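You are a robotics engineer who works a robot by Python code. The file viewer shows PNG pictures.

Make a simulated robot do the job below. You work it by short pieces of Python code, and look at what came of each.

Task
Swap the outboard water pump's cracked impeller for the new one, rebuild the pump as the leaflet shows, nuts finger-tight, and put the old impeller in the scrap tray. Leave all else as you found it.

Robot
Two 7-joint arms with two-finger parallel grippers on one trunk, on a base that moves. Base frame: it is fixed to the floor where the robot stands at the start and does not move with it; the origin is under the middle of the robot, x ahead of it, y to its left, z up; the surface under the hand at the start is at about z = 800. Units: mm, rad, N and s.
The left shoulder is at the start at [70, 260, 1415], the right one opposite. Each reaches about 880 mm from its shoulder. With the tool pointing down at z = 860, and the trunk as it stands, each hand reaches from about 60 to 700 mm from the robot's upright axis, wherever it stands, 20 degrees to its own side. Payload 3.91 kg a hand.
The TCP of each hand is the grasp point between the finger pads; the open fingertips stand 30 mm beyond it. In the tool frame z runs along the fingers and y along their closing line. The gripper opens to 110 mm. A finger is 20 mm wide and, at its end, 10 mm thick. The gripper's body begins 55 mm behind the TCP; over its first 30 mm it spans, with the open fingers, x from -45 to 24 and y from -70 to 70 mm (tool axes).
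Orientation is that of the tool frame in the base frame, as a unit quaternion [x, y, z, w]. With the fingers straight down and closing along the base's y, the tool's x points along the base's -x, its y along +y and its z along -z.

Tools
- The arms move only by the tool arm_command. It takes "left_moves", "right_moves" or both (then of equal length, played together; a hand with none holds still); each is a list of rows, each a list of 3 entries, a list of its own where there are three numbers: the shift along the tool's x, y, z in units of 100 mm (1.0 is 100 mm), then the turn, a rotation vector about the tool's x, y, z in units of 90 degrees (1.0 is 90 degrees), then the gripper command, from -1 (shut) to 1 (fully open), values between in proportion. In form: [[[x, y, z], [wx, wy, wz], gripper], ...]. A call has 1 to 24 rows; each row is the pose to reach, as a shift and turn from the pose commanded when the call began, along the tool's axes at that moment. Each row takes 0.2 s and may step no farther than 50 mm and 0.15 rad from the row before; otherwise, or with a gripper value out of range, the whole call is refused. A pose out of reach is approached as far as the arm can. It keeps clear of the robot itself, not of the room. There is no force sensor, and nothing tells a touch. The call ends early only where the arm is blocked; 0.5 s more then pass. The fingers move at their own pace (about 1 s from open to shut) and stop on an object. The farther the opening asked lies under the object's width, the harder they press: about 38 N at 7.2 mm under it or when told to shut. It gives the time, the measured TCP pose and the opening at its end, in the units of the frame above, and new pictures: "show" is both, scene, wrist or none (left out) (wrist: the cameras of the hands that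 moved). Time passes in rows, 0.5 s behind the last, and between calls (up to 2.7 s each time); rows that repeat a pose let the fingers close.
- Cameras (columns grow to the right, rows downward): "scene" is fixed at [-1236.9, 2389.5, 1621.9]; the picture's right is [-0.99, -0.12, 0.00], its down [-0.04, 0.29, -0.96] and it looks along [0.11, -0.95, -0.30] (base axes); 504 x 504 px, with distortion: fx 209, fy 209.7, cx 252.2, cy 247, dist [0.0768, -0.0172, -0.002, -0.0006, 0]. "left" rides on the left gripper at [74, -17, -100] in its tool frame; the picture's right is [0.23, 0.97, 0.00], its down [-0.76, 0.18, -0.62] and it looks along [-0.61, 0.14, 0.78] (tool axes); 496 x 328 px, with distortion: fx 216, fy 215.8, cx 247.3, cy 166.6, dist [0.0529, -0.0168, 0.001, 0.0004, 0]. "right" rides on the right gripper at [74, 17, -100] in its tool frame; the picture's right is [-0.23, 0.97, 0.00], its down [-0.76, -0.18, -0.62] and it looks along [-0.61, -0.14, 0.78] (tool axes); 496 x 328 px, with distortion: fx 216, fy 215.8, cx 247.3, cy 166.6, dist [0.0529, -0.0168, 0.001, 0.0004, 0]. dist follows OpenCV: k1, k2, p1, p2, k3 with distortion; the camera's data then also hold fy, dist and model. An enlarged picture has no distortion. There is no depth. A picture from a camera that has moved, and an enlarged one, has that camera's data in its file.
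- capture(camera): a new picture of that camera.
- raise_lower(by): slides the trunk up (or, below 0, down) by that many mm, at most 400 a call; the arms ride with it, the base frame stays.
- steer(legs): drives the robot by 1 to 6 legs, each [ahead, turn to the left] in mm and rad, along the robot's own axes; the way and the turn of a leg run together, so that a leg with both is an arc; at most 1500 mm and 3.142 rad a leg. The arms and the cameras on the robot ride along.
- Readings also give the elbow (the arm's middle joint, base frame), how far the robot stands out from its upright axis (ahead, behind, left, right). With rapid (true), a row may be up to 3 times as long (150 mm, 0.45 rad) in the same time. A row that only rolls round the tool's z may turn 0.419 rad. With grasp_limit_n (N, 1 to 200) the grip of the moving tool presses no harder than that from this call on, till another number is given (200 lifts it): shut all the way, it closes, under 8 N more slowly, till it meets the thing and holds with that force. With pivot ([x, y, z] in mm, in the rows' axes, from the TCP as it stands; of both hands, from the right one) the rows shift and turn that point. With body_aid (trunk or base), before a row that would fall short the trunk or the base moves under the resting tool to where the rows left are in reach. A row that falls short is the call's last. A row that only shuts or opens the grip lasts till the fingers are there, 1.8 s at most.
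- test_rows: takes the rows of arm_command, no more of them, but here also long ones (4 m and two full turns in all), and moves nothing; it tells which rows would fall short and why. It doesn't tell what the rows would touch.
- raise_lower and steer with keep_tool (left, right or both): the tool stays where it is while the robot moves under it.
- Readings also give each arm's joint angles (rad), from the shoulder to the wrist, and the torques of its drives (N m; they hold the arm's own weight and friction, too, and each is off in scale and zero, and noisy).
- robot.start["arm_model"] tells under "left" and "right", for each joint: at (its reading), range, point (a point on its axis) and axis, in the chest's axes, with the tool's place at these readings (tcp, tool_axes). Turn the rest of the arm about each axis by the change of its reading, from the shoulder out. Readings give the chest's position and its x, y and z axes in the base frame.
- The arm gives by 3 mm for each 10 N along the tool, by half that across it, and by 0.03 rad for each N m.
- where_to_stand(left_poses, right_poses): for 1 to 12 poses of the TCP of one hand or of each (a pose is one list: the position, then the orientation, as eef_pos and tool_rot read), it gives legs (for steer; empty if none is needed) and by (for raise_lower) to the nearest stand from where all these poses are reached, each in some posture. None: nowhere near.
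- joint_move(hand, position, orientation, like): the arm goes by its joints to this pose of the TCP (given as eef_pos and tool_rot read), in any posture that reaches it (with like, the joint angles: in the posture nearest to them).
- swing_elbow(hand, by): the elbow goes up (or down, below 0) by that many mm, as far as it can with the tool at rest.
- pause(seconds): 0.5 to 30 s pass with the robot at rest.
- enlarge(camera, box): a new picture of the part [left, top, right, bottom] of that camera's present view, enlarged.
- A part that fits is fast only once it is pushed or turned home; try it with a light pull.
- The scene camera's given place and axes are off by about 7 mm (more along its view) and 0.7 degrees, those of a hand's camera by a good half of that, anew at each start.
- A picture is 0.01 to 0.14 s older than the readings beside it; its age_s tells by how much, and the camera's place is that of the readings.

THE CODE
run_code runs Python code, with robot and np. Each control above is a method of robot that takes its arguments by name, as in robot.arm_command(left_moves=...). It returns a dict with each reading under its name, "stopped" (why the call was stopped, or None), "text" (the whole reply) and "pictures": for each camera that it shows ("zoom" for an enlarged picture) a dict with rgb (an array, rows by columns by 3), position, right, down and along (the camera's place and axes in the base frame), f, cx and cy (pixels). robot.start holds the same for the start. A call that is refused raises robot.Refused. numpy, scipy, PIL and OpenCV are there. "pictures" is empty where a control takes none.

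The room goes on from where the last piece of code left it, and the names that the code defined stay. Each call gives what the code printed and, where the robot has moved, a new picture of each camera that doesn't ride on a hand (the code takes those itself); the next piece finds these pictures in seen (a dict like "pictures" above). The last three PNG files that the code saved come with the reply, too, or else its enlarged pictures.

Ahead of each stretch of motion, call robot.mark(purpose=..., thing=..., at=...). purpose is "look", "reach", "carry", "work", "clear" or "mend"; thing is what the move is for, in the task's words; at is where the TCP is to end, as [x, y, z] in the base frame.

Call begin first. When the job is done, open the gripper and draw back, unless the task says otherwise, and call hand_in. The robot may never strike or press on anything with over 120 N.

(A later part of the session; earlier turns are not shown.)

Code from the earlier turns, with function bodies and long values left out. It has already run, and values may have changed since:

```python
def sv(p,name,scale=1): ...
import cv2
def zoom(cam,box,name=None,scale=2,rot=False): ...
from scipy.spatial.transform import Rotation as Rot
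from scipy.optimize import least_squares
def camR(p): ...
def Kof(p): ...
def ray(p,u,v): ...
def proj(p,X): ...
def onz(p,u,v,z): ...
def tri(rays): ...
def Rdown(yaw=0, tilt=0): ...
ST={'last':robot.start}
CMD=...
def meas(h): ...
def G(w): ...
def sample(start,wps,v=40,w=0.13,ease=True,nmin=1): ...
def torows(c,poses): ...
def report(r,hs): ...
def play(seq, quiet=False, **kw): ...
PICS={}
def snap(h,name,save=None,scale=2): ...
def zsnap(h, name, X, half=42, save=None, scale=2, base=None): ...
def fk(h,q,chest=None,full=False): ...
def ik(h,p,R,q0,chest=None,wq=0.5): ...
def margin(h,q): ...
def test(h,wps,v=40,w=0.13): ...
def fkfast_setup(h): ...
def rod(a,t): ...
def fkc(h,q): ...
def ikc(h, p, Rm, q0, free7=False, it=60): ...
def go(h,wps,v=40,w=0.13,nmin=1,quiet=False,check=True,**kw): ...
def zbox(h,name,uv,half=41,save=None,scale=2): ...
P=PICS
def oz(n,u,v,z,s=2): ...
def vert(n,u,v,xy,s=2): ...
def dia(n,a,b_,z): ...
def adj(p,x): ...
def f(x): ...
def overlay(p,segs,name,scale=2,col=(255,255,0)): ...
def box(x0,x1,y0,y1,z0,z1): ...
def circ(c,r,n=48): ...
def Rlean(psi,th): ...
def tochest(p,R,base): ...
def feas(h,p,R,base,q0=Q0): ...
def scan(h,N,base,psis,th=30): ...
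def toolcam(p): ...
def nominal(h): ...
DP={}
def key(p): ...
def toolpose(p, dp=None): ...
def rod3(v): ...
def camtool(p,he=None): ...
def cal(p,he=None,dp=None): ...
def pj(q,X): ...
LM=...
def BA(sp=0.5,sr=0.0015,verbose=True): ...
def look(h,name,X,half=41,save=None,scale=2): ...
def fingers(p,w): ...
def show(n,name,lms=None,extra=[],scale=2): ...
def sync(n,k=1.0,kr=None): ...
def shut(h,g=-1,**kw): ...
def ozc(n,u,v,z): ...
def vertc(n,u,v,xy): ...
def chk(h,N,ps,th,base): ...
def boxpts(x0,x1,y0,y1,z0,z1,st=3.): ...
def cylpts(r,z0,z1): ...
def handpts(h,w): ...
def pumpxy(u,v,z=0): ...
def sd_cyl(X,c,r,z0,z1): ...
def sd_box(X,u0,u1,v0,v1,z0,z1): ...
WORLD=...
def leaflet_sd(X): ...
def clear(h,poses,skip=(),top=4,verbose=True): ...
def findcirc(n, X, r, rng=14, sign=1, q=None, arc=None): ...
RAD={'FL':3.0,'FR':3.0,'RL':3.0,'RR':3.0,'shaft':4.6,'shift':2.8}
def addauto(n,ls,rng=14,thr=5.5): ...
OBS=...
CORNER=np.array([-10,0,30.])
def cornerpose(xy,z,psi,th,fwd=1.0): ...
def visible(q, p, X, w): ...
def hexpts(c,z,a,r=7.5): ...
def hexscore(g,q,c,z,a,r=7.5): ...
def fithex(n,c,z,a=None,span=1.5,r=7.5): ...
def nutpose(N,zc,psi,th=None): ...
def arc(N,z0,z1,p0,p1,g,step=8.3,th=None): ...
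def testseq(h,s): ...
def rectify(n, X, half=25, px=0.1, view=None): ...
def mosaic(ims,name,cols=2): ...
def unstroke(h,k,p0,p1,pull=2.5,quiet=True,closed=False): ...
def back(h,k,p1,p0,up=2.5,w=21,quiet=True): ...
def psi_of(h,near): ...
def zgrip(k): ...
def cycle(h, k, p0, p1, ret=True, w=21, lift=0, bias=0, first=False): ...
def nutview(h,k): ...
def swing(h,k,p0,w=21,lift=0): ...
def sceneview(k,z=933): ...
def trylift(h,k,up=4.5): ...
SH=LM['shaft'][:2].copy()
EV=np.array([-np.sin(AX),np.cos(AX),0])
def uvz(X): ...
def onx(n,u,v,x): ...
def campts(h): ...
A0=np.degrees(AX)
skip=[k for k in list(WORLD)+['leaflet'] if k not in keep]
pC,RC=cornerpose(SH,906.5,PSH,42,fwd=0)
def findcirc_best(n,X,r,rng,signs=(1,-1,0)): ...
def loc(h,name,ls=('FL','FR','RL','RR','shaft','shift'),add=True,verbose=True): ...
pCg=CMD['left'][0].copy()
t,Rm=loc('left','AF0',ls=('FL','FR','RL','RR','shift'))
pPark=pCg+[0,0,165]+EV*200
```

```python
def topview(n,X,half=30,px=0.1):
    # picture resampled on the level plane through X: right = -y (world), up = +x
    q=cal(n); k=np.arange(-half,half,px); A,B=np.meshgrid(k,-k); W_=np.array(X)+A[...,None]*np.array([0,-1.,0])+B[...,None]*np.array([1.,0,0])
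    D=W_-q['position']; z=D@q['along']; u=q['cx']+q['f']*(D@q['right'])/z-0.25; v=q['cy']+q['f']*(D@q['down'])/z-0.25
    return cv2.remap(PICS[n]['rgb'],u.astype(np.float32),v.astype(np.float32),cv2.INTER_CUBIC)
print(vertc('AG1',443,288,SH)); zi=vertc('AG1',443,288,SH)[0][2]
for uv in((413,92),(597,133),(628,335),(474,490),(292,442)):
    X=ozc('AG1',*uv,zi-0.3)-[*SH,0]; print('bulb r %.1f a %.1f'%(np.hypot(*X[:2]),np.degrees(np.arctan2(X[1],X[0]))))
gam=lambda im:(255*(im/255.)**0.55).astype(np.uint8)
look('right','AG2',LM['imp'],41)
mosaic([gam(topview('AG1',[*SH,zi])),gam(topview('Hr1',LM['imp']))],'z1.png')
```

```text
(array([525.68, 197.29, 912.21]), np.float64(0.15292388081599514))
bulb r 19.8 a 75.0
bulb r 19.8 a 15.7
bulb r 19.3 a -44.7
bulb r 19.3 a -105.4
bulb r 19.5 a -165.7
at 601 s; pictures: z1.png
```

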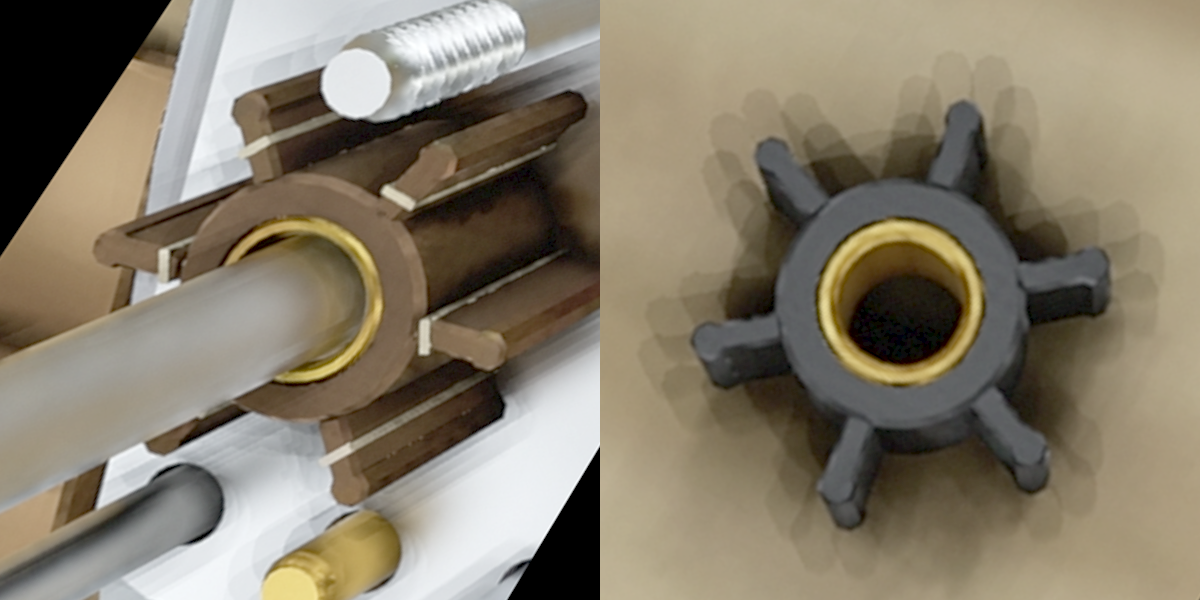

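```python
res=[]
for al in(-47,-49,-51,-53,-127,-129,-131):
    for th in(52,58,64):
        for f_,zc in((0,899),(1.5,899)):
            p,R=cornerpose(SH,zc,A0+al,th,fwd=f_)
            res.append((round(clear('right',[(p,R,G(46))],skip,verbose=False),1),round(clear('right',[(p,R,G(41))],skip,verbose=False),1),al,th,f_,zc))
res.sort(key=lambda r:-min(r[0],r[1]+0.5))
for r_ in res[:12]: print(r_)
base=[57,6,12.5,1415]
for ps in(-66,-144):
    for th in(58,64): print(ps,th,[chk('right',[*SH,z],ps,th,base) for z in(900,1000,1085)])
for th in(58,64):
    print('imp',th,[str(ps)+':'+chk('right',[554,-159,805],ps,th,base) for ps in(-58,-100,-118,-160,-178)])
    print('tray',th,[str(ps)+':'+chk('right',[785,-58,812],ps,th,base) for ps in(-130,-145,-160,-175)])
print('tray corners',[ozc(n,u,v,z) for n,u,v,z in(('R0',470,228,826),('R0',634,232,826),('R0',612,330,826),('R0',468,325,826))])
print([tri([ray(cal(n),u/2,v/2) for n,u,v in o]) for o in([('R0',470,228),('J',601,50)],[('R0',634,232),('J',474,58)],[('R0',470,228),('AB',915,192)],[('R0',634,232),('AB',778,160)],[('R0',468,325),('AB',917,105)])])
```

```text
(0.9, 1.4, -51, 64, 0, 899)
(0.9, 1.4, -129, 64, 0, 899)
(0.7, 1.4, -51, 64, 1.5, 899)
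(0.7, 1.4, -129, 64, 1.5, 899)
(0.9, 0.1, -53, 58, 0, 899)
(0.6, 0.1, -53, 58, 1.5, 899)
(1.4, 0.1, -53, 64, 0, 899)
(1.1, 0.1, -53, 64, 1.5, 899)
(0.9, 0.1, -127, 58, 0, 899)
(0.6, 0.1, -127, 58, 1.5, 899)
(1.4, 0.1, -127, 64, 0, 899)
(1.1, 0.1, -127, 64, 1.5, 899)
-66 58 ['0.53/-2.3', '0.66/-2.2', '0.72/-2.1']
-66 64 ['0.52/-2.3', '0.67/-2.2', '0.75/-2.1']
-144 58 ['0.08/-1.0', '0.33/-0.7', '0.07/ 0.3']
-144 64 ['   .     ', '0.14/-0.5', '0.39/-0.4']
imp 58 ['-58:0.34/-2.7', '-100:0.68/-2.3', '-118:0.68/-2.1', '-160:0.44/-2.0', '-178:   .     ']
tray 58 ['-130:0.19/-2.1', '-145:0.57/-1.5', '-160:0.55/-1.4', '-175:0.49/-1.1']
imp 64 ['-58:   .     ', '-100:0.72/-2.2', '-118:0.71/-2.1', '-160:0.30/-2.0', '-178:   .     ']
tray 64 ['-130:   .     ', '-145:0.34/-1.5', '-160:0.53/-1.4', '-175:0.43/-1.1']
tray corners [array([ 719.16, -123.44,  826.  ]), array([755.8 ,  16.29, 826.  ]), array([863.17,  -8.98, 826.  ]), array([ 823.11, -153.81,  826.  ])]
[(array([ 719.69, -122.87,  827.78]), [1.2473536113680697, 1.2473536113682675]), (array([761.78,  18.35, 822.59]), [3.7198344298188126, 3.7198344298190036]), (array([ 716.24, -122.28,  832.83]), [0.10172682889383126, 0.10172682889381253]), (array([766.15,  19.69, 811.62]), [2.1797856989809015, 2.1797856989808184]), (array([ 821.07, -153.03,  829.25]), [0.2881146388362746, 0.2881146388366082])]
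at 601 s; pictures: none, as the robot has not moved
```

```python
PSI=A0-51; THI=62
pI,RI=cornerpose(SH,899,PSI,THI,fwd=0.5); bk=np.array([np.cos(np.radians(PSI)),np.sin(np.radians(PSI)),0])
WORLD['imp']=('c',SH,21.2,890,912.2)
c=CMD['right']
wp=[(pI+bk*60+[0,0,58],RI,G(46)),(pI+bk*14+[0,0,48],RI,G(46),25),(pI+[0,0,44],RI,G(46),12)]
clear('right',sample(c,wp),top=4)
clear('right',[(pI+[0,0,z],RI,G(46)) for z in range(0,45,4)],top=7)
robot.mark(purpose='reach',thing='old impeller',at=list(pI))
go('right',wp)
t,Rm=loc('right','AH',ls=('FL','FR','RL','RR','shift'))
look('right','AH1',[*SH,925],85); show('AH1','z1.png',extra=fingers(P['AH1'],46)+[circ([*SH,912.2],21.2)])
```

```text
clear right [('FL', (6.9, 'tip', 9)), ('RR', (7.4, 'tip', 10)), ('FR', (14.6, 'tip', 7)), ('shaft', (16.8, 'tip', 9))]
clear right [('FL', (0.7, 'tip', 3)), ('imp', (1.8, 'tip', 0)), ('RR', (3.3, 'tip', 5)), ('FR', (3.9, 'finger', 4)), ('base', (4.0, 'tip', 0)), ('dF', (4.9, 'tip', 0)), ('shift', (12.4, 'body', 0))]
right t 603.5 pos [532.3 178.8 964.7] err [-1.9   1.02 -1.21] roterr(deg,world) [-0.02  0.04 -0.48] w 46.3 q [1.126, 0.213, -1.939, 1.169, -0.183, 0.534, -2.231]
loc AH [] res [] corr [0. 0. 0.] vs cmd [-1.48  0.49 -1.65] [-0.08 -0.   -0.15]
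AH1 FL 817 276
AH1 FR 655 557
AH1 RL 347 68
AH1 RR 185 295
AH1 grom 111 91
AH1 ring 490 299
at 604 s; pictures: scene, z1.png
```

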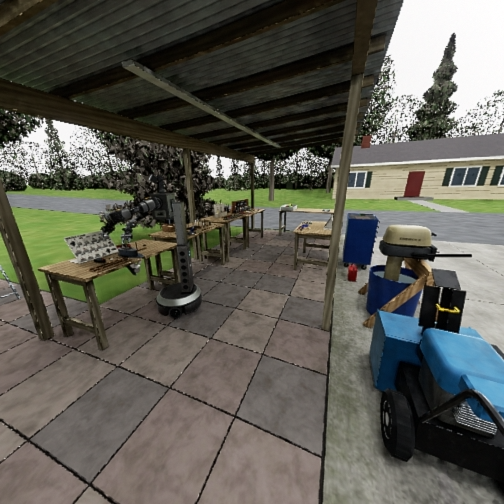

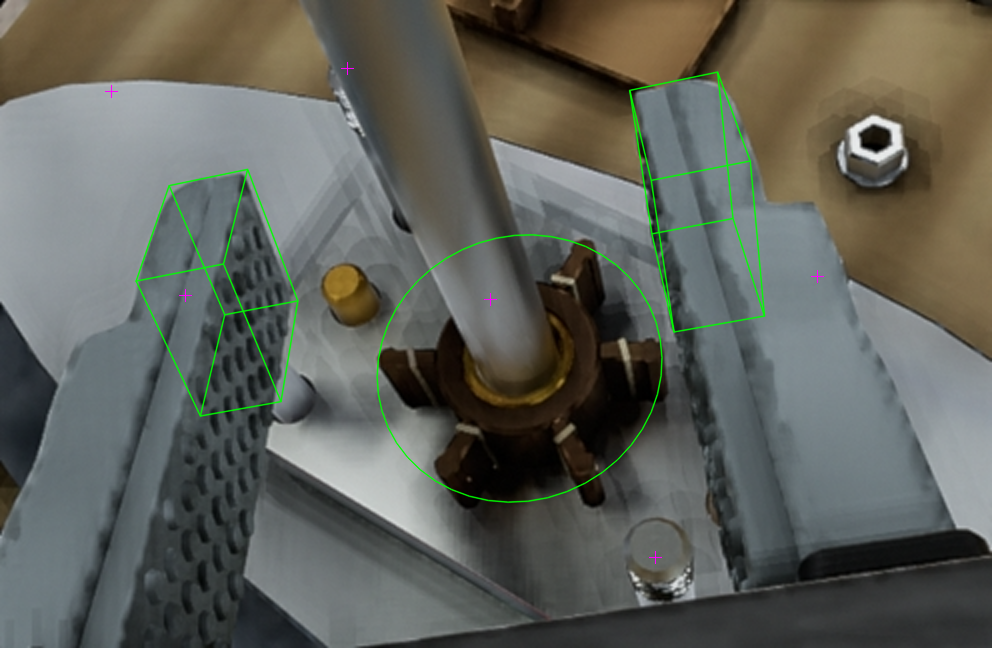

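```python
LM['dR']=np.array([490.8,206.5,903.6]); LM['dF']=np.array([560.2,187.7,903.7]); RAD['dR']=RAD['dF']=3.0
def solvepose(name,ob,verbose=True):
    def f(x): return np.r_[np.concatenate([(pj(cal(n,None,x),X)*2-[u,v])/2.5 for n,X,u,v in ob]),x[:3]/0.002,x[3:]/0.7]
    s=least_squares(f,np.zeros(6),x_scale=[.01]*3+[3]*3,loss='soft_l1',f_scale=2); DP[key(PICS[name])]=s.x
    t,Rm=toolpose(PICS[name]); h=PICS[name]['hand']
    if verbose: print('res',s.fun[:2*len(ob)]*2.5,'corr',s.x[3:],'vs cmd',t-CMD[h][0])
    return t,Rm
def locx(h,name,items):
    ob=[]
    for i,(X,r,sg) in enumerate(items):
        n='%s_%d'%(name,i); look(h,n,X,41); d=np.linalg.norm(X-cal(n)['position'])
        uv,s=findcirc_best(n,X,r,int(2.6*1280/d)) if sg is None else findcirc(n,X,r,int(2.6*1280/d),sg)
        print('  ',i,uv,round(s,1),uv-proj(cal(n),X)[0]*2)
        if s>2.5: ob.append((n,X,*uv))
    return solvepose(n,ob)
IT=[(LM['FR'],3.0,None),(LM['dR'],3.0,None),(np.array([*SH,912.3]),8.2,1)]
t,Rm=locx('right','AH2',IT); print('corner',(t+Rm@CORNER-[*SH,0])@np.array([bk,Rm[:,1],[0,0,1]]).T)
show('AH2_0','z1.png',extra=[circ(LM['FR'],3)]); show('AH2_2','z2.png',extra=[circ([*SH,912.3],8.2),circ(LM['dR'],3)])
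```

```text
0 [504.18 308.69] 3.8 [  0.2 -22.4]
   1 [506.09 320.41] 3.4 [ 4.6 -9.6]
   2 [499.15 310.48] 2.7 [ -0.6 -15.4]
res [-0.05  1.32 -2.13 -2.26  1.88  0.91] corr [ 0.34 -1.22  0.31] vs cmd [-1.15 -0.73 -1.34]
corner [ -0.28  -2.2  941.64]
AH2_0 FR 504 310
AH2_0 dF 670 189
AH2_2 ring 447 178
AH2_2 dR 134 156
AH2_2 dF 958 588
at 604 s; pictures: z1.png, z2.png
```

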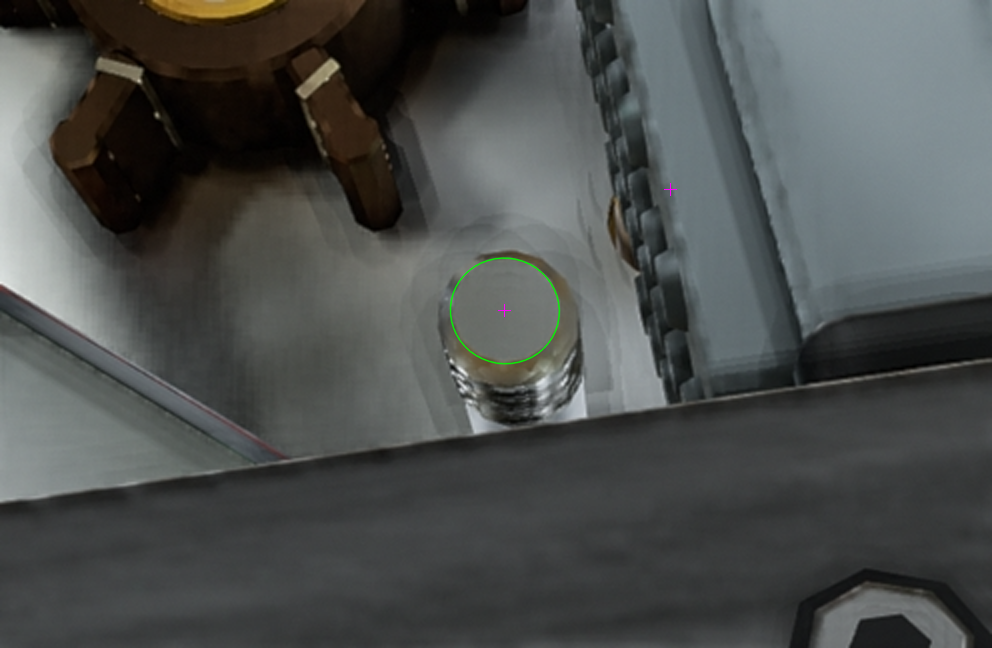

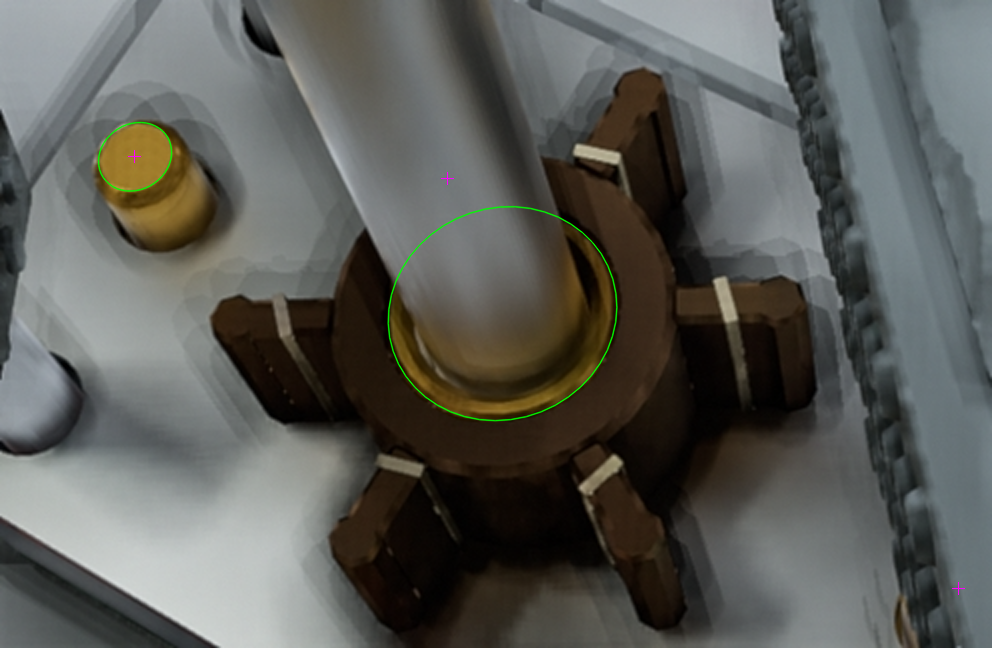

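```python
ty=RI.apply([0,1,0])
def rel(t,Rm):
    d=t+Rm@CORNER-[*SH,0]; return np.array([d[:2]@bk[:2],d[:2]@ty[:2],d[2]])
print(rel(t,Rm)); sync('AH2_0',0.5,0)
go('right',[(pI-0.3*ty+[0,0,39],RI,G(46)),(pI-0.3*ty+[0,0,15],RI,G(46))],v=8)
t,Rm=locx('right','AI',IT); print(rel(t,Rm))
look('right','AI1',[*SH,915],70,'z1.png')
```

```text
[ -0.28  -1.3  941.64]
sync right [-1.15 -0.73 -1.34] [-0.06  0.03 -0.18]
right t 604.9 pos [534.2 178.2 937.9] err [0.27 0.55 0.99] roterr(deg,world) [-0.09  0.01 -0.3 ] w 46.3 q [1.079, 0.171, -1.955, 1.054, -0.164, 0.59, -2.258]
   0 [499.91 329.08] 4.1 [-4.2 -2.6]
   1 [490.46 327.64] 3.6 [-6.2 -2.8]
   2 [499.96 315.86] 4.0 [ -8.4 -10.2]
res [-1.31 -1.55 -0.4  -1.83  2.63  5.42] corr [ 0.2   0.06 -0.68] vs cmd [0.47 0.37 0.32]
[ -0.64   0.37 914.31]
at 605 s; pictures: scene, z1.png
```

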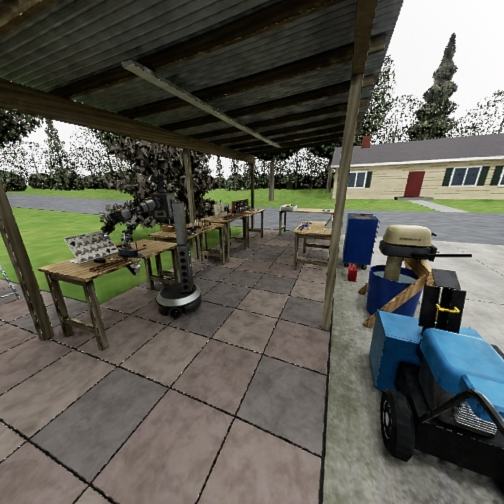

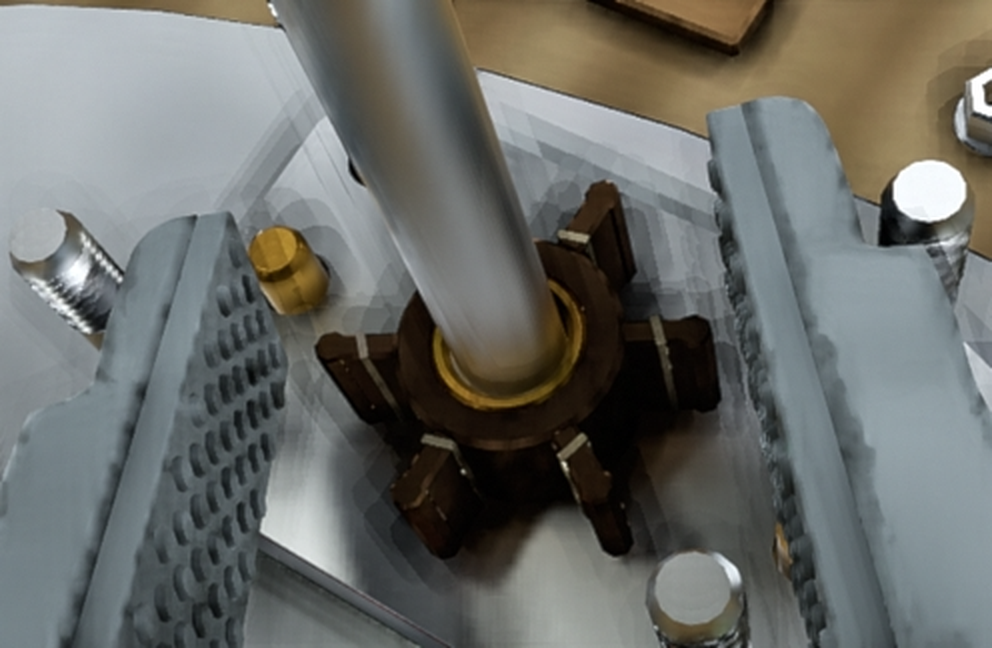

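```python
p=pI-0.7*ty
go('right',[(p,RI,G(46))],v=5); print(ST['last']['right_joint torques'])
shut('right',G(33)); pIg=CMD['right'][0].copy(); print(ST['last']['right_joint torques'])
t,Rm=locx('right','AJ',IT); print(rel(t,Rm)); IMP_SEAT=(t.copy(),Rm.copy())
look('right','AJ1',[*SH,912],60,'z1.png')
```

```text
right t 606.3 pos [534.5 178.4 921.9] err [ 0.94  0.91 -0.01] roterr(deg,world) [-0.09  0.01 -0.3 ] w 46.3 q [1.051, 0.148, -1.965, 0.988, -0.152, 0.621, -2.272]
[23.87, -0.21, 9.21, 2.32, 0.74, 0.5, 0.05]
right t 606.9 pos [534.8 178.6 921.8] err [ 1.24  1.11 -0.11] roterr(deg,world) [-0.09  0.01 -0.3 ] w 40.9 q [1.051, 0.147, -1.965, 0.986, -0.152, 0.623, -2.272]
[24.04, 0.24, 8.22, 3.1, 0.79, 0.55, 0.12]
   0 [518.98 328.17] 6.3 [16.2 -5.8]
   1 [510.49 322.1 ] 6.5 [ 7.8 -2.6]
   2 [509.5  316.62] 3.9 [  6.2 -13.2]
res [-1.39 -1.21 -1.05 -2.88  2.82  7.21] corr [-0.55 -0.31 -0.35] vs cmd [ 1.06 -0.44 -0.12]
[  0.35   0.15 898.87]
at 607 s; pictures: scene, z1.png
```

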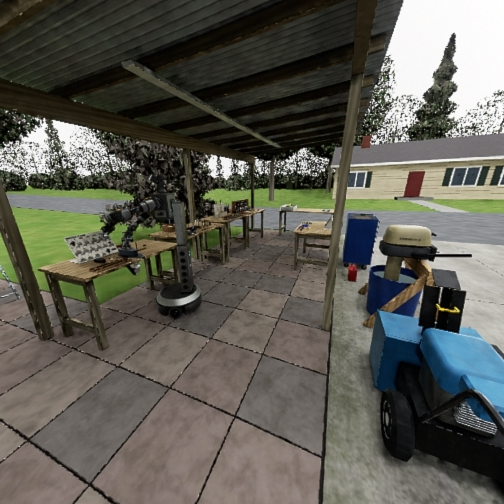

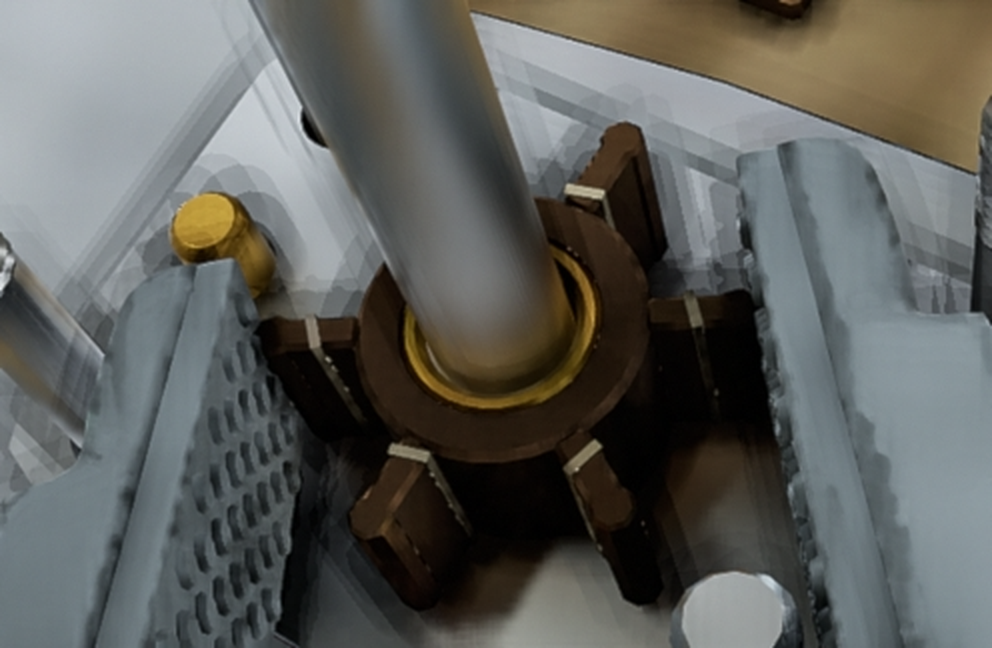

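```python
robot.mark(purpose='work',thing='old impeller',at=list(pIg+[0,0,182]))
g=G(33)
play({'right':[(pIg+[0,0,1.2],RI,g),(pIg+[0,0,2.5],RI,g)]}); print(ST['last']['right_joint torques'])
t,Rm=locx('right','AK',IT[:2]); print(rel(t,Rm))
go('right',[(pIg+[0,0,46],RI,g)],v=6); print(ST['last']['right_joint torques'])
look('right','AK1',[*SH,958],60,'z1.png')
look('scene','AKs',[*SH,930],14,'z2.png')
```

```text
right t 607.9 pos [535.1 177.3 924.3] err [ 1.54 -0.19 -0.11] roterr(deg,world) [-0.09  0.01 -0.3 ] w 40.8 q [1.056, 0.154, -1.963, 1.002, -0.154, 0.616, -2.271]
[25.0, -0.69, 8.06, 2.33, 0.78, 0.61, -0.06]
   0 [517.45 323.85] 6.1 [15.6 -6. ]
   1 [516.94 323.95] 5.7 [10.6 -2.8]
res [-0.13  0.27 -0.3  -0.24] corr [-0.53 -0.43  0.13] vs cmd [ 0.92 -0.96  0.02]
[  0.74  -0.17 901.53]
right t 610.0 pos [534.2 177.3 968.2] err [ 0.64 -0.19  0.29] roterr(deg,world) [-0.02  0.04 -0.48] w 40.8 q [1.133, 0.218, -1.937, 1.176, -0.187, 0.532, -2.225]
[25.52, 1.44, 8.81, 2.22, 0.69, 0.54, 0.08]
at 610 s; pictures: scene, z1.png, z2.png
```

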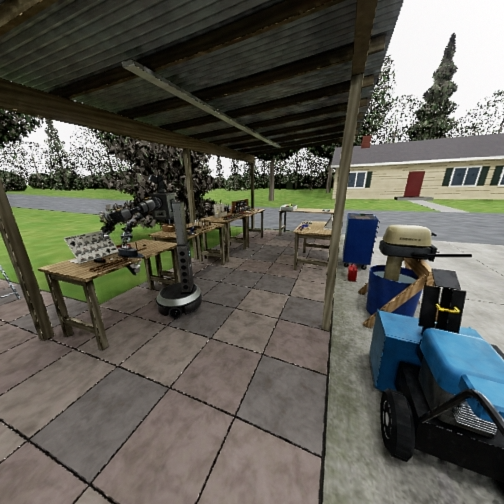

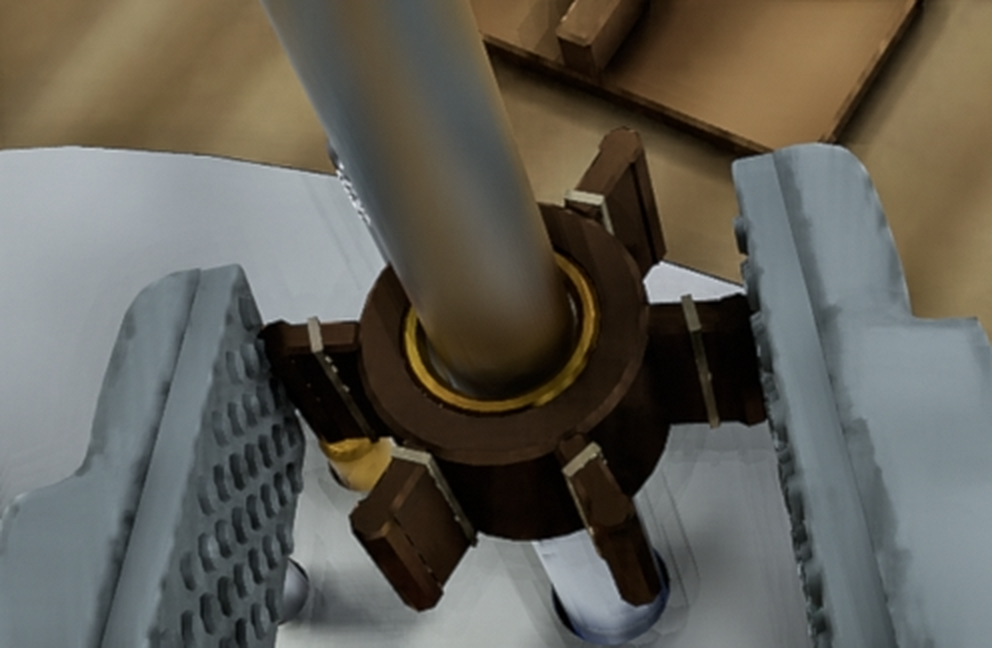

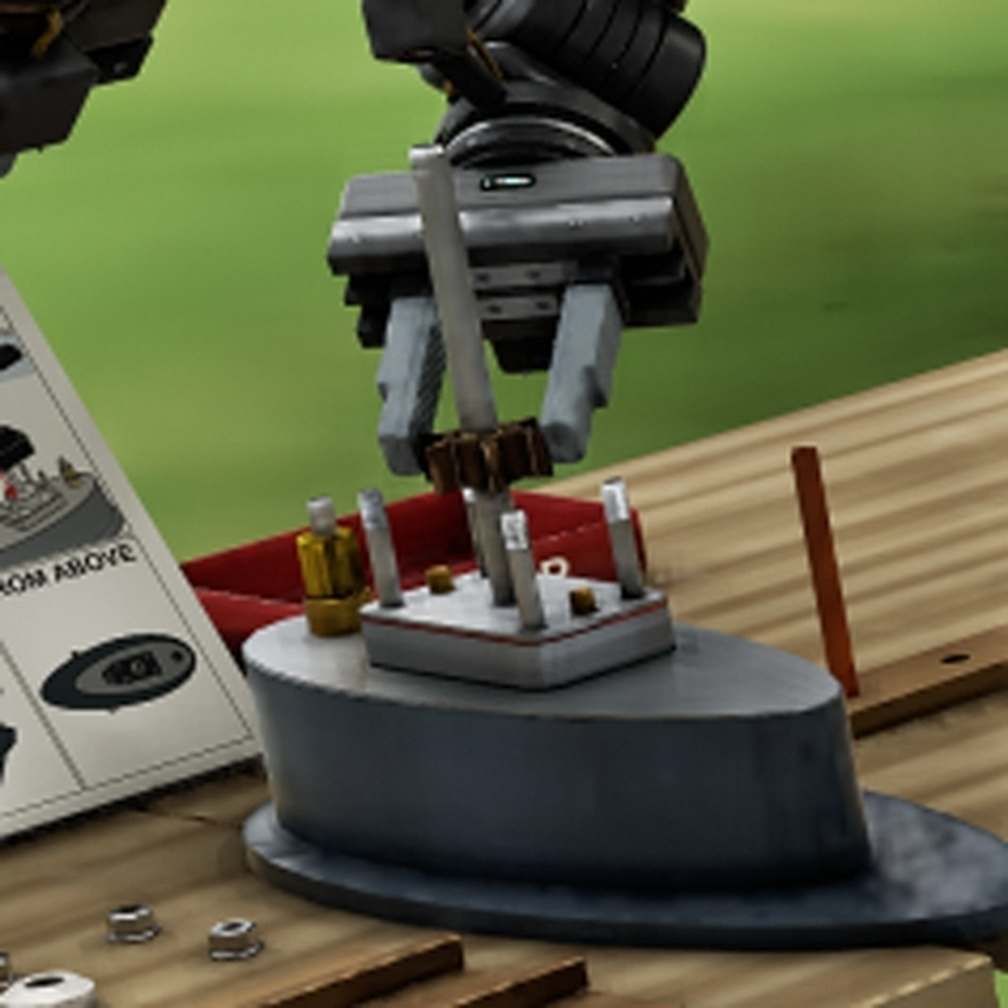

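```python
del WORLD['imp']
cs=np.array([uvz([*c_,0])[:2] for c_ in((718.5,-123),(756.5,17),(863,-9),(822.5,-153.5))]); print(cs)
u0,u1,v0,v1=cs[:2,0].mean(),cs[2:,0].mean(),cs[[0,3],1].mean(),cs[1:3,1].mean()
WORLD.update(t0=('b',u0-1,u0+4,v0,v1,800,831),t1=('b',u1-4,u1+1,v0,v1,800,831),t2=('b',u0,u1,v0-1,v0+4,800,831),t3=('b',u0,u1,v1-4,v1+1,800,831))
TRAY=pumpxy((u0+u1)/2+3,(v0+v1)/2,803); print(TRAY)
pT,RT=cornerpose(TRAY,810.5,-168,53,fwd=0.5)
c=CMD['right']; ST['held_right']=41
wp=[(pIg+[0,0,168],RI,g,16),(pIg+[0,0,186],RI,g,14),(pIg+bk*60+[0,0,186],Rlean(PSI-12,60),g),(np.array([690,-20,1000.]),Rlean(-135,55),g),(pT+[-8,0,85],RT,g),(pT+[0,0,38],RT,g,25)]
s=sample(c,wp); clear('right',s,top=4); clear('right',[(pT,RT,G(52))],top=4); ST['held_right']=0
print(testseq('right',s+[(pT,RT,g)]))
robot.mark(purpose='carry',thing='old impeller',at=list(pT))
go('right',wp)
snap('right','AL','a.png')
```

```text
[[ 269.18 -259.46]
 [ 269.7  -114.4 ]
 [ 379.3  -111.98]
 [ 377.53 -262.04]]
[793.02 -67.9  803.  ]
clear right [('shaft', (13.6, 'tip', 0)), ('RR', (16.0, 'tip', 0)), ('FL', (16.8, 'tip', 0)), ('FR', (29.0, 'finger', 0))]
clear right [('t0', (6.8, 'finger', 0)), ('table', (10.5, 'tip', 0)), ('t2', (16.3, 'body', 0)), ('t1', (19.8, 'tip', 0))]
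every row is in reach
right t 616.7 pos [776.  -72.7 875.6] err [ 0.04 -1.17  1.06] roterr(deg,world) [0.36 0.11 0.12] w 40.8 q [0.867, 0.421, -1.691, 1.038, 0.131, -0.625, -1.527]
at 617 s; pictures: scene, a.png
```

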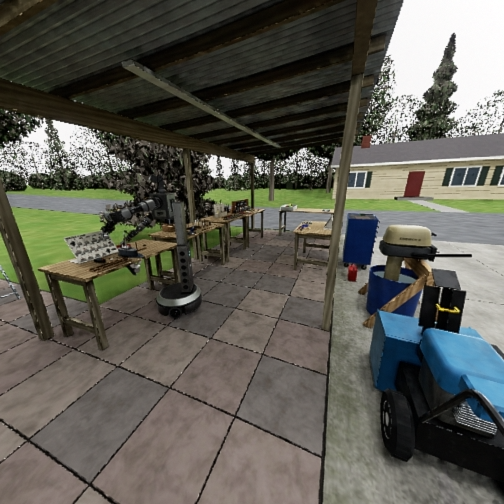

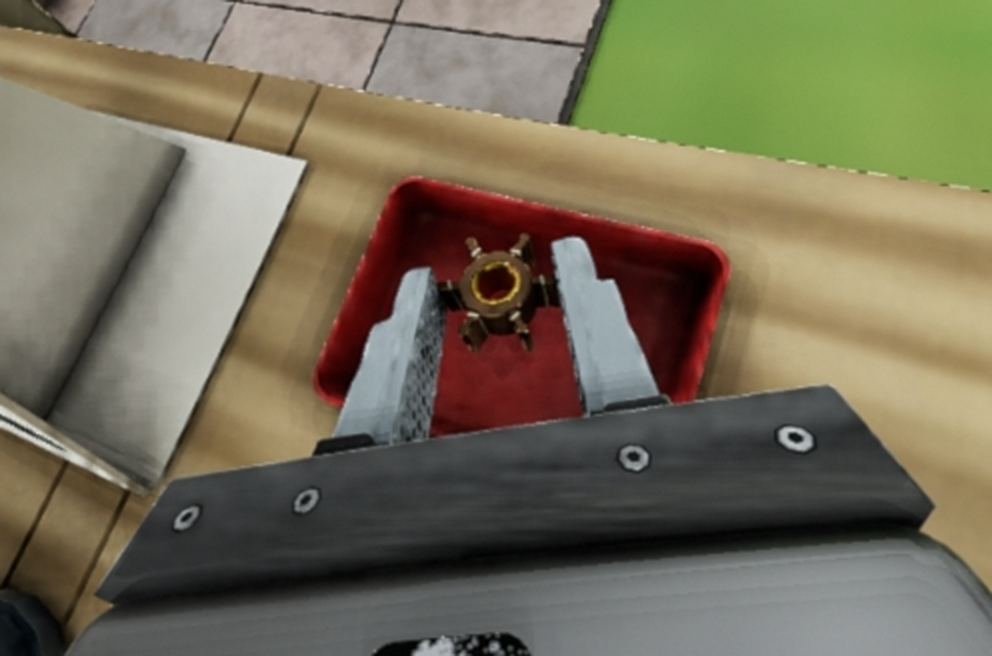

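```python
print([tri([ray(cal(n),u/2,v/2) for n,u,v in o]) for o in([('R0',612,330),('AL',402,178)],[('R0',468,325),('AL',727,252)],[('R0',634,232),('AL',314,390)])])
go('right',[(pT+[0,0,8],RT,g,14),(pT,RT,g,6)]); print(ST['last']['right_joint torques'])
play({'right':[(pT,RT,G(52))]})
snap('right','AM','a.png')
PSN=-100; I0=LM['imp'].copy(); WORLD['newimp']=('c',I0[:2],21.2,800,817.5); WORLD['oldimp']=('c',TRAY[:2],21.2,800,821); WORLD['hboard']=('b',5,55,-290,-110,800,811)
pN,RN=cornerpose(I0,804.3,PSN,THI,fwd=0.5); c=CMD['right']
wp=[(c[0]+[-4,0,45],RT,G(52),22),(c[0]+[-90,-45,100],Rlean(-140,56),G(53)),(pN+[20,0,70],Rlean(-106,61),G(54)),(pN+[0,0,28],RN,G(54),20)]
clear('right',sample(c,wp),top=4); clear('right',[(pN,RN,G(54))],top=4)
robot.mark(purpose='reach',thing='new impeller',at=list(pN))
go('right',wp)
look('right','AN1',I0,50); show('AN1','z1.png',extra=fingers(P['AN1'],54)+[circ(I0,21.2),circ(I0,8.2)])
```

```text
[(array([863.26,  -9.32, 823.82]), [1.4439771777759198, 1.4439771777758008]), (array([ 820.15, -151.63,  829.27]), [1.3214944585791615, 1.3214944585790456]), (array([757.89,  17.42, 823.26]), [0.6847003039758939, 0.6847003039758587])]
right t 618.5 pos [775.7 -73.6 837.8] err [-0.26 -2.07  1.26] roterr(deg,world) [-0.15  0.11 -0.4 ] w 40.8 q [0.817, 0.325, -1.709, 0.822, 0.171, -0.522, -1.515]
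[23.27, 3.5, 6.66, 1.13, 1.09, 0.0, 0.15]
right t 619.1 pos [775.8 -73.6 837.5] err [-0.16 -2.07  0.96] roterr(deg,world) [-0.15  0.11 -0.4 ] w 51.8 q [0.817, 0.323, -1.709, 0.819, 0.171, -0.52, -1.515]
clear right [('oldimp', (4.6, 'tip', 0)), ('t0', (14.4, 'finger', 0)), ('newimp', (15.9, 'tip', 13)), ('table', (21.3, 'tip', 0))]
clear right [('table', (4.3, 'tip', 0)), ('newimp', (5.8, 'tip', 0)), ('hboard', (49.1, 'tip', 0)), ('t0', (129.2, 'tip', 0))]
right t 622.6 pos [ 550.3 -183.   854.4] err [ 0.29 -3.27 -0.81] roterr(deg,world) [ 0.07  0.15 -0.03] w 53.1 q [0.794, 0.841, -2.077, 1.246, 0.461, 0.527, -2.152]
AN1 imp 505 328
at 623 s; pictures: scene, a.png, z1.png
```

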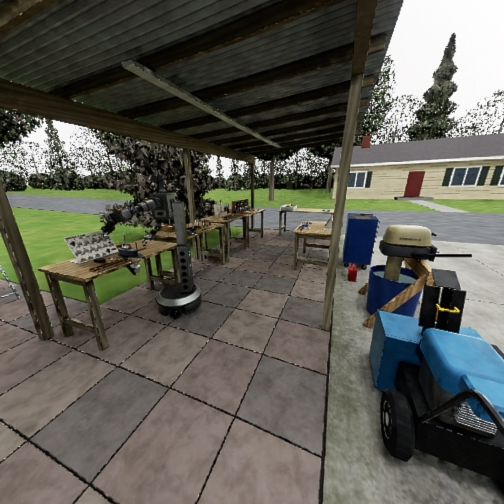

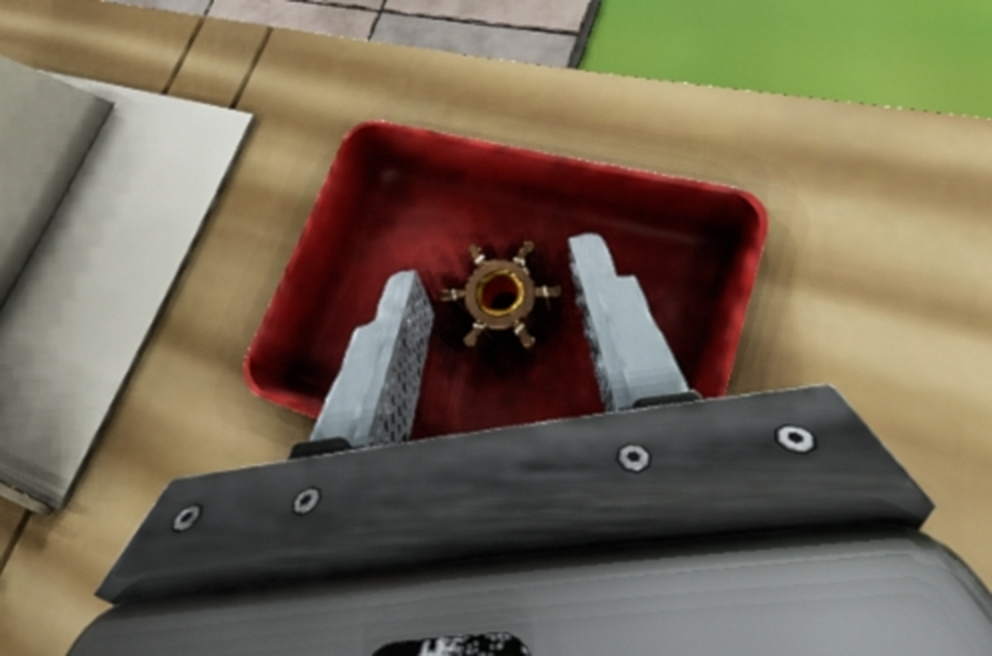

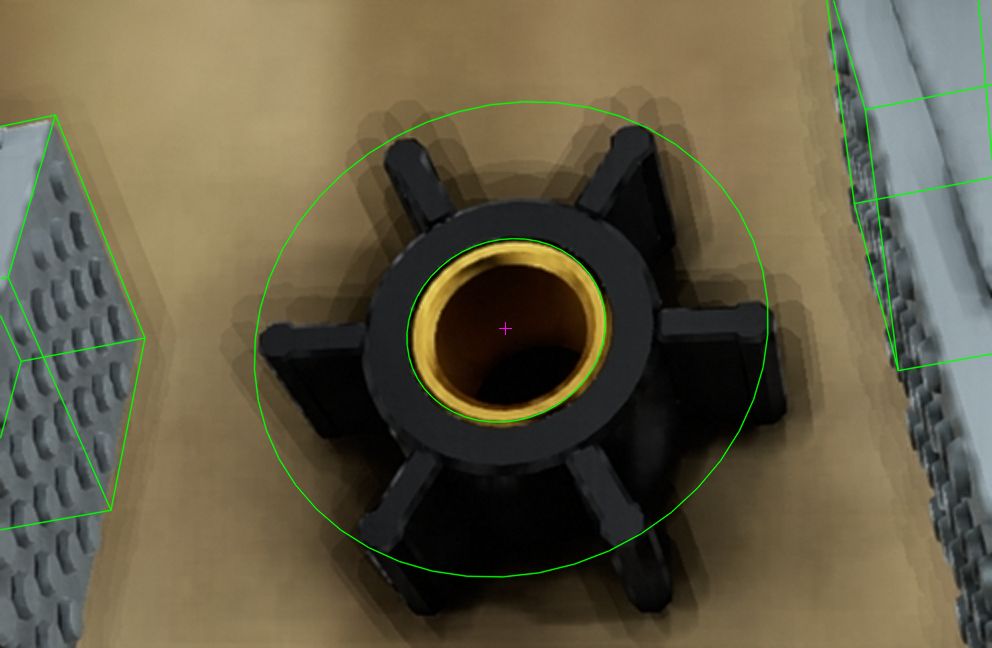

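```python
uv,s=findcirc('AN1',I0,8.2,12,1); OBS.append(('AN1','imp',*uv)); I1=ozc('AN1',*uv,817.0); print(uv,s,I1)
for uvb in((405,157),(631,141),(752,319),(280,339),(380,523),(627,527)):
    X=ozc('AN1',*uvb,816.8)-I1; print('r %.1f a %.1f'%(np.hypot(*X[:2]),np.degrees(np.arctan2(X[1],X[0]))%60),end='; ')
OLD_IN=IMP_SEAT[1].T@([*SH,912.2]-IMP_SEAT[0]); print('\nold in hand',OLD_IN)
t,Rm=toolpose(P['AN1']); print(t-CMD['right'][0])
CMD['right'][0]=CMD['right'][0]+[0.1,-1.4,0]
pN,RN=cornerpose(I1,804.0,PSN,THI,fwd=0.5)
go('right',[(pN+[0,0,14],RN,G(52),10),(pN,RN,G(50),7)])
look('right','AO1',I1,50); uv,s=findcirc('AO1',I1,8.2,20,1); X=ozc('AO1',*uv,817.0); t,Rm=toolpose(P['AO1']); print('new in hand',Rm.T@(X-t),s)
show('AO1','z1.png',lms=[],extra=[circ(X,8.2),circ(X,21.2)])
```

```text
[508.94 330.47] 6.9190440372796855 [ 554.   -159.44  817.  ]
r 19.3 a 41.0; r 19.5 a 41.5; r 19.5 a 41.6; r 19.3 a 40.4; r 18.9 a 39.9; r 19.7 a 41.1; 
old in hand [ 1.93 -0.17 24.04]
[ 0.77 -3.22 -1.13]
right t 623.9 pos [ 549.8 -178.6  825.7] err [-0.5   1.81 -1.21] roterr(deg,world) [0.02 0.37 0.09] w 50.0 q [0.717, 0.77, -2.035, 1.101, 0.487, 0.583, -2.131]
new in hand [ 2.12  0.77 22.34] 4.801903977481627
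at 624 s; pictures: scene, z1.png
```

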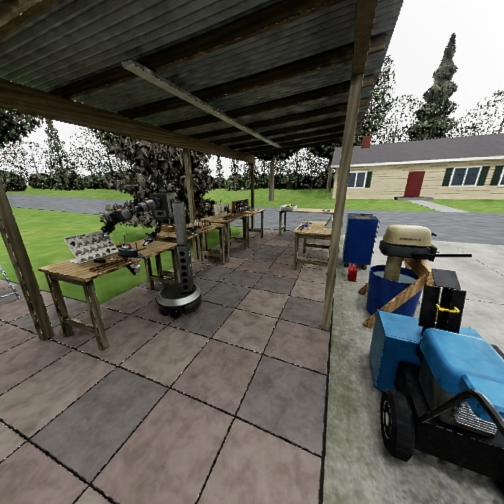

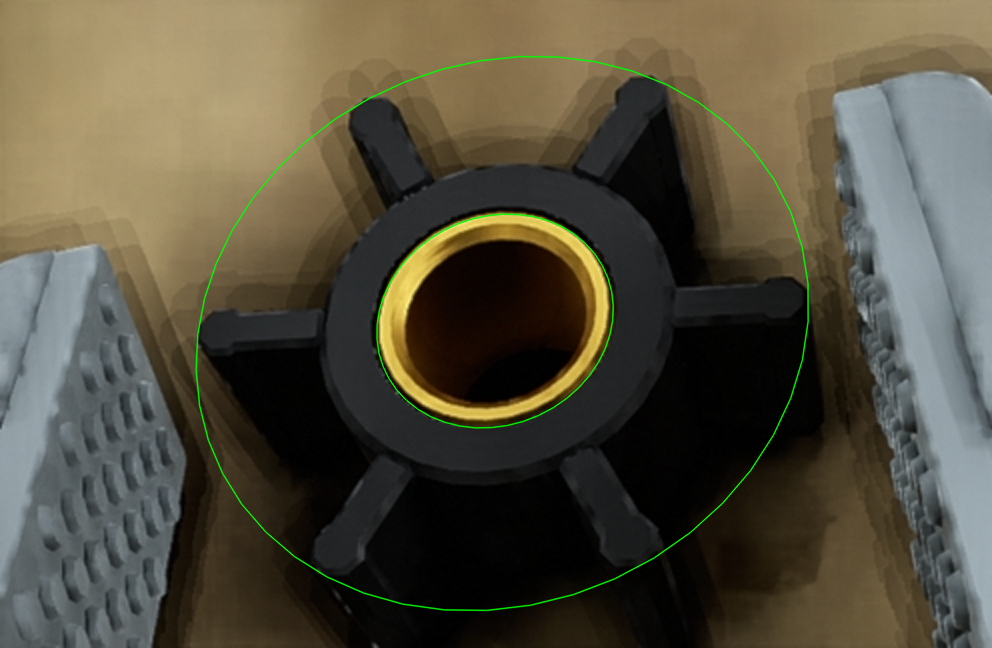

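```python
c=CMD['right']; p=c[0]+RN.apply([0,0.7,-1.6])
play({'right':[(p,RN,G(47)),(p,RN,G(45)),(p,RN,g)]})
look('right','AP1',I1,50); uv,s=findcirc('AP1',I1,8.2,20,1); X=ozc('AP1',*uv,817.0); t,Rm=toolpose(P['AP1']); NEW_IN=Rm.T@(X-t); print('new in hand',NEW_IN,s)
show('AP1','z1.png',lms=[],extra=[circ(X,8.2),circ(X,21.2)])
```

```text
right t 625.1 pos [ 550.9 -180.4  827.5] err [ 0.16  1.52 -0.16] roterr(deg,world) [0.02 0.37 0.09] w 40.9 q [0.719, 0.775, -2.035, 1.103, 0.487, 0.585, -2.131]
new in hand [ 2.2   0.01 24.76] 5.645015953820681
at 625 s; pictures: scene, z1.png
```

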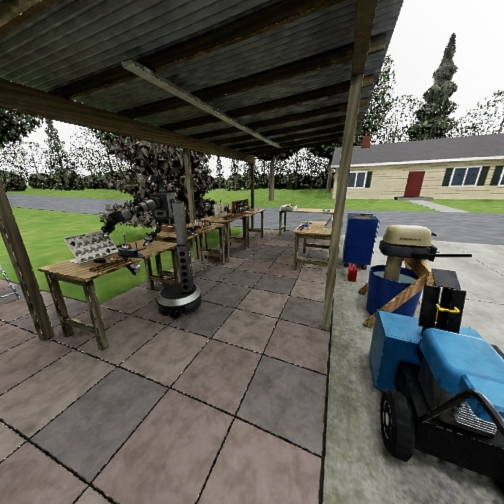

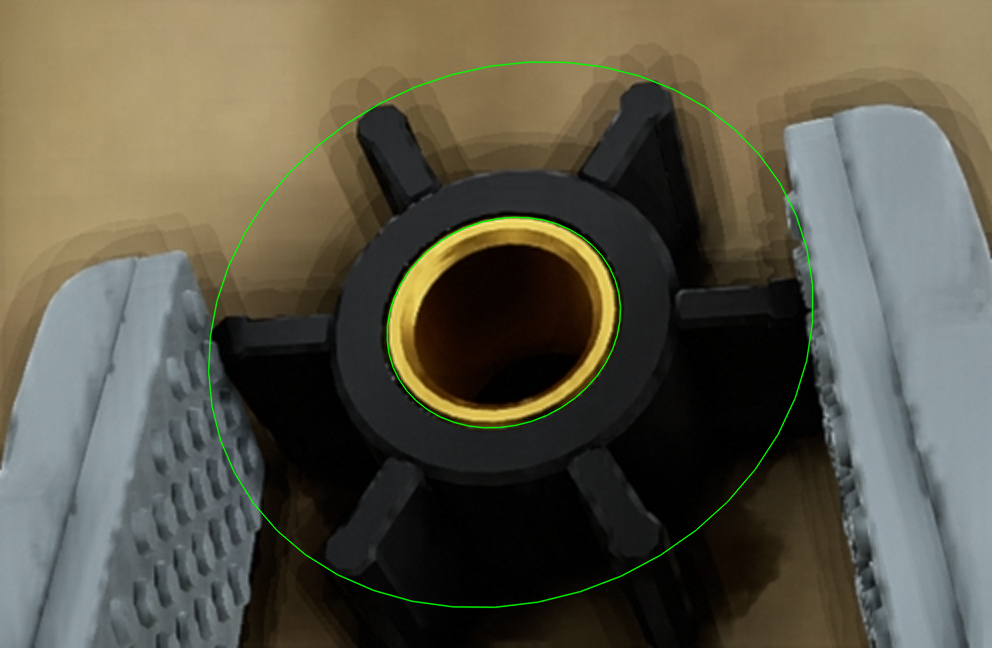

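```python
del WORLD['newimp']
def pose_for(inhand,X,R): return np.array(X)-R.apply(inhand)
ZT=LM['shaft'][2]
pS=pose_for(NEW_IN,[*SH,ZT+6+17],RI); c=CMD['right']; ST['held_right']=41
wp=[(c[0]+[0,0,45],RN,g,25),(np.array([565,-70,1000.]),Rlean(-88,THI),g),(pS+bk*75+[0,0,10],RI,g),(pS+bk*10+[0,0,6],RI,g,25),(pS,RI,g,7)]
clear('right',sample(c,wp),top=4); ST['held_right']=0
robot.mark(purpose='carry',thing='new impeller',at=list(pose_for(NEW_IN,[*SH,912.2],RI)))
go('right',wp)
t,Rm=loc('right','AQ',ls=('FL','FR','RL','RR','shift','dR','dF'))
look('right','AQ1',[*SH,ZT+10],62); uv,s=findcirc('AQ1',t+Rm@NEW_IN,8.2,8,1); print(uv-proj(cal('AQ1'),t+Rm@NEW_IN)[0]*2,s)
print('bore vs shaft',t+Rm@NEW_IN-[*SH,ZT+17])
show('AQ1','z1.png',extra=[circ(t+Rm@NEW_IN,8.2)]+[circ([*SH,z],6.1) for z in(ZT-20,ZT-40,ZT-60)])
look('left','AQ2',[*SH,ZT+5],41,'z2.png')
look('scene','AQs',[*SH,ZT],12,'z3.png')
```

```text
clear right [('table', (16.9, 'tip', 0)), ('shaft', (17.3, 'tip', 16)), ('hboard', (58.5, 'tip', 0)), ('tube', (106.4, 'tip', 7))]
right t 629.0 pos [ 534.3  176.9 1095.4] err [-0.55  0.59 -0.83] roterr(deg,world) [ 0.06  0.17 -0.51] w 40.9 q [1.422, 0.302, -2.04, 1.513, -0.082, 0.419, -1.955]
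  weak dR 4.4
loc AQ ['RR'] res [0.34 0.58] corr [ 0.33 -0.32 -0.16] vs cmd [ 0.39  0.18 -0.55] [ 0.04  0.04 -0.3 ]
[-1.4 -2.4] 6.360365697003452
bore vs shaft [0.49 0.23 5.47]
AQ1 tube 167 293
AQ1 shaft 519 371
AQ1 RL 536 499
AQ1 grom 337 511
at 629 s; pictures: scene, z1.png, z2.png, z3.png
```

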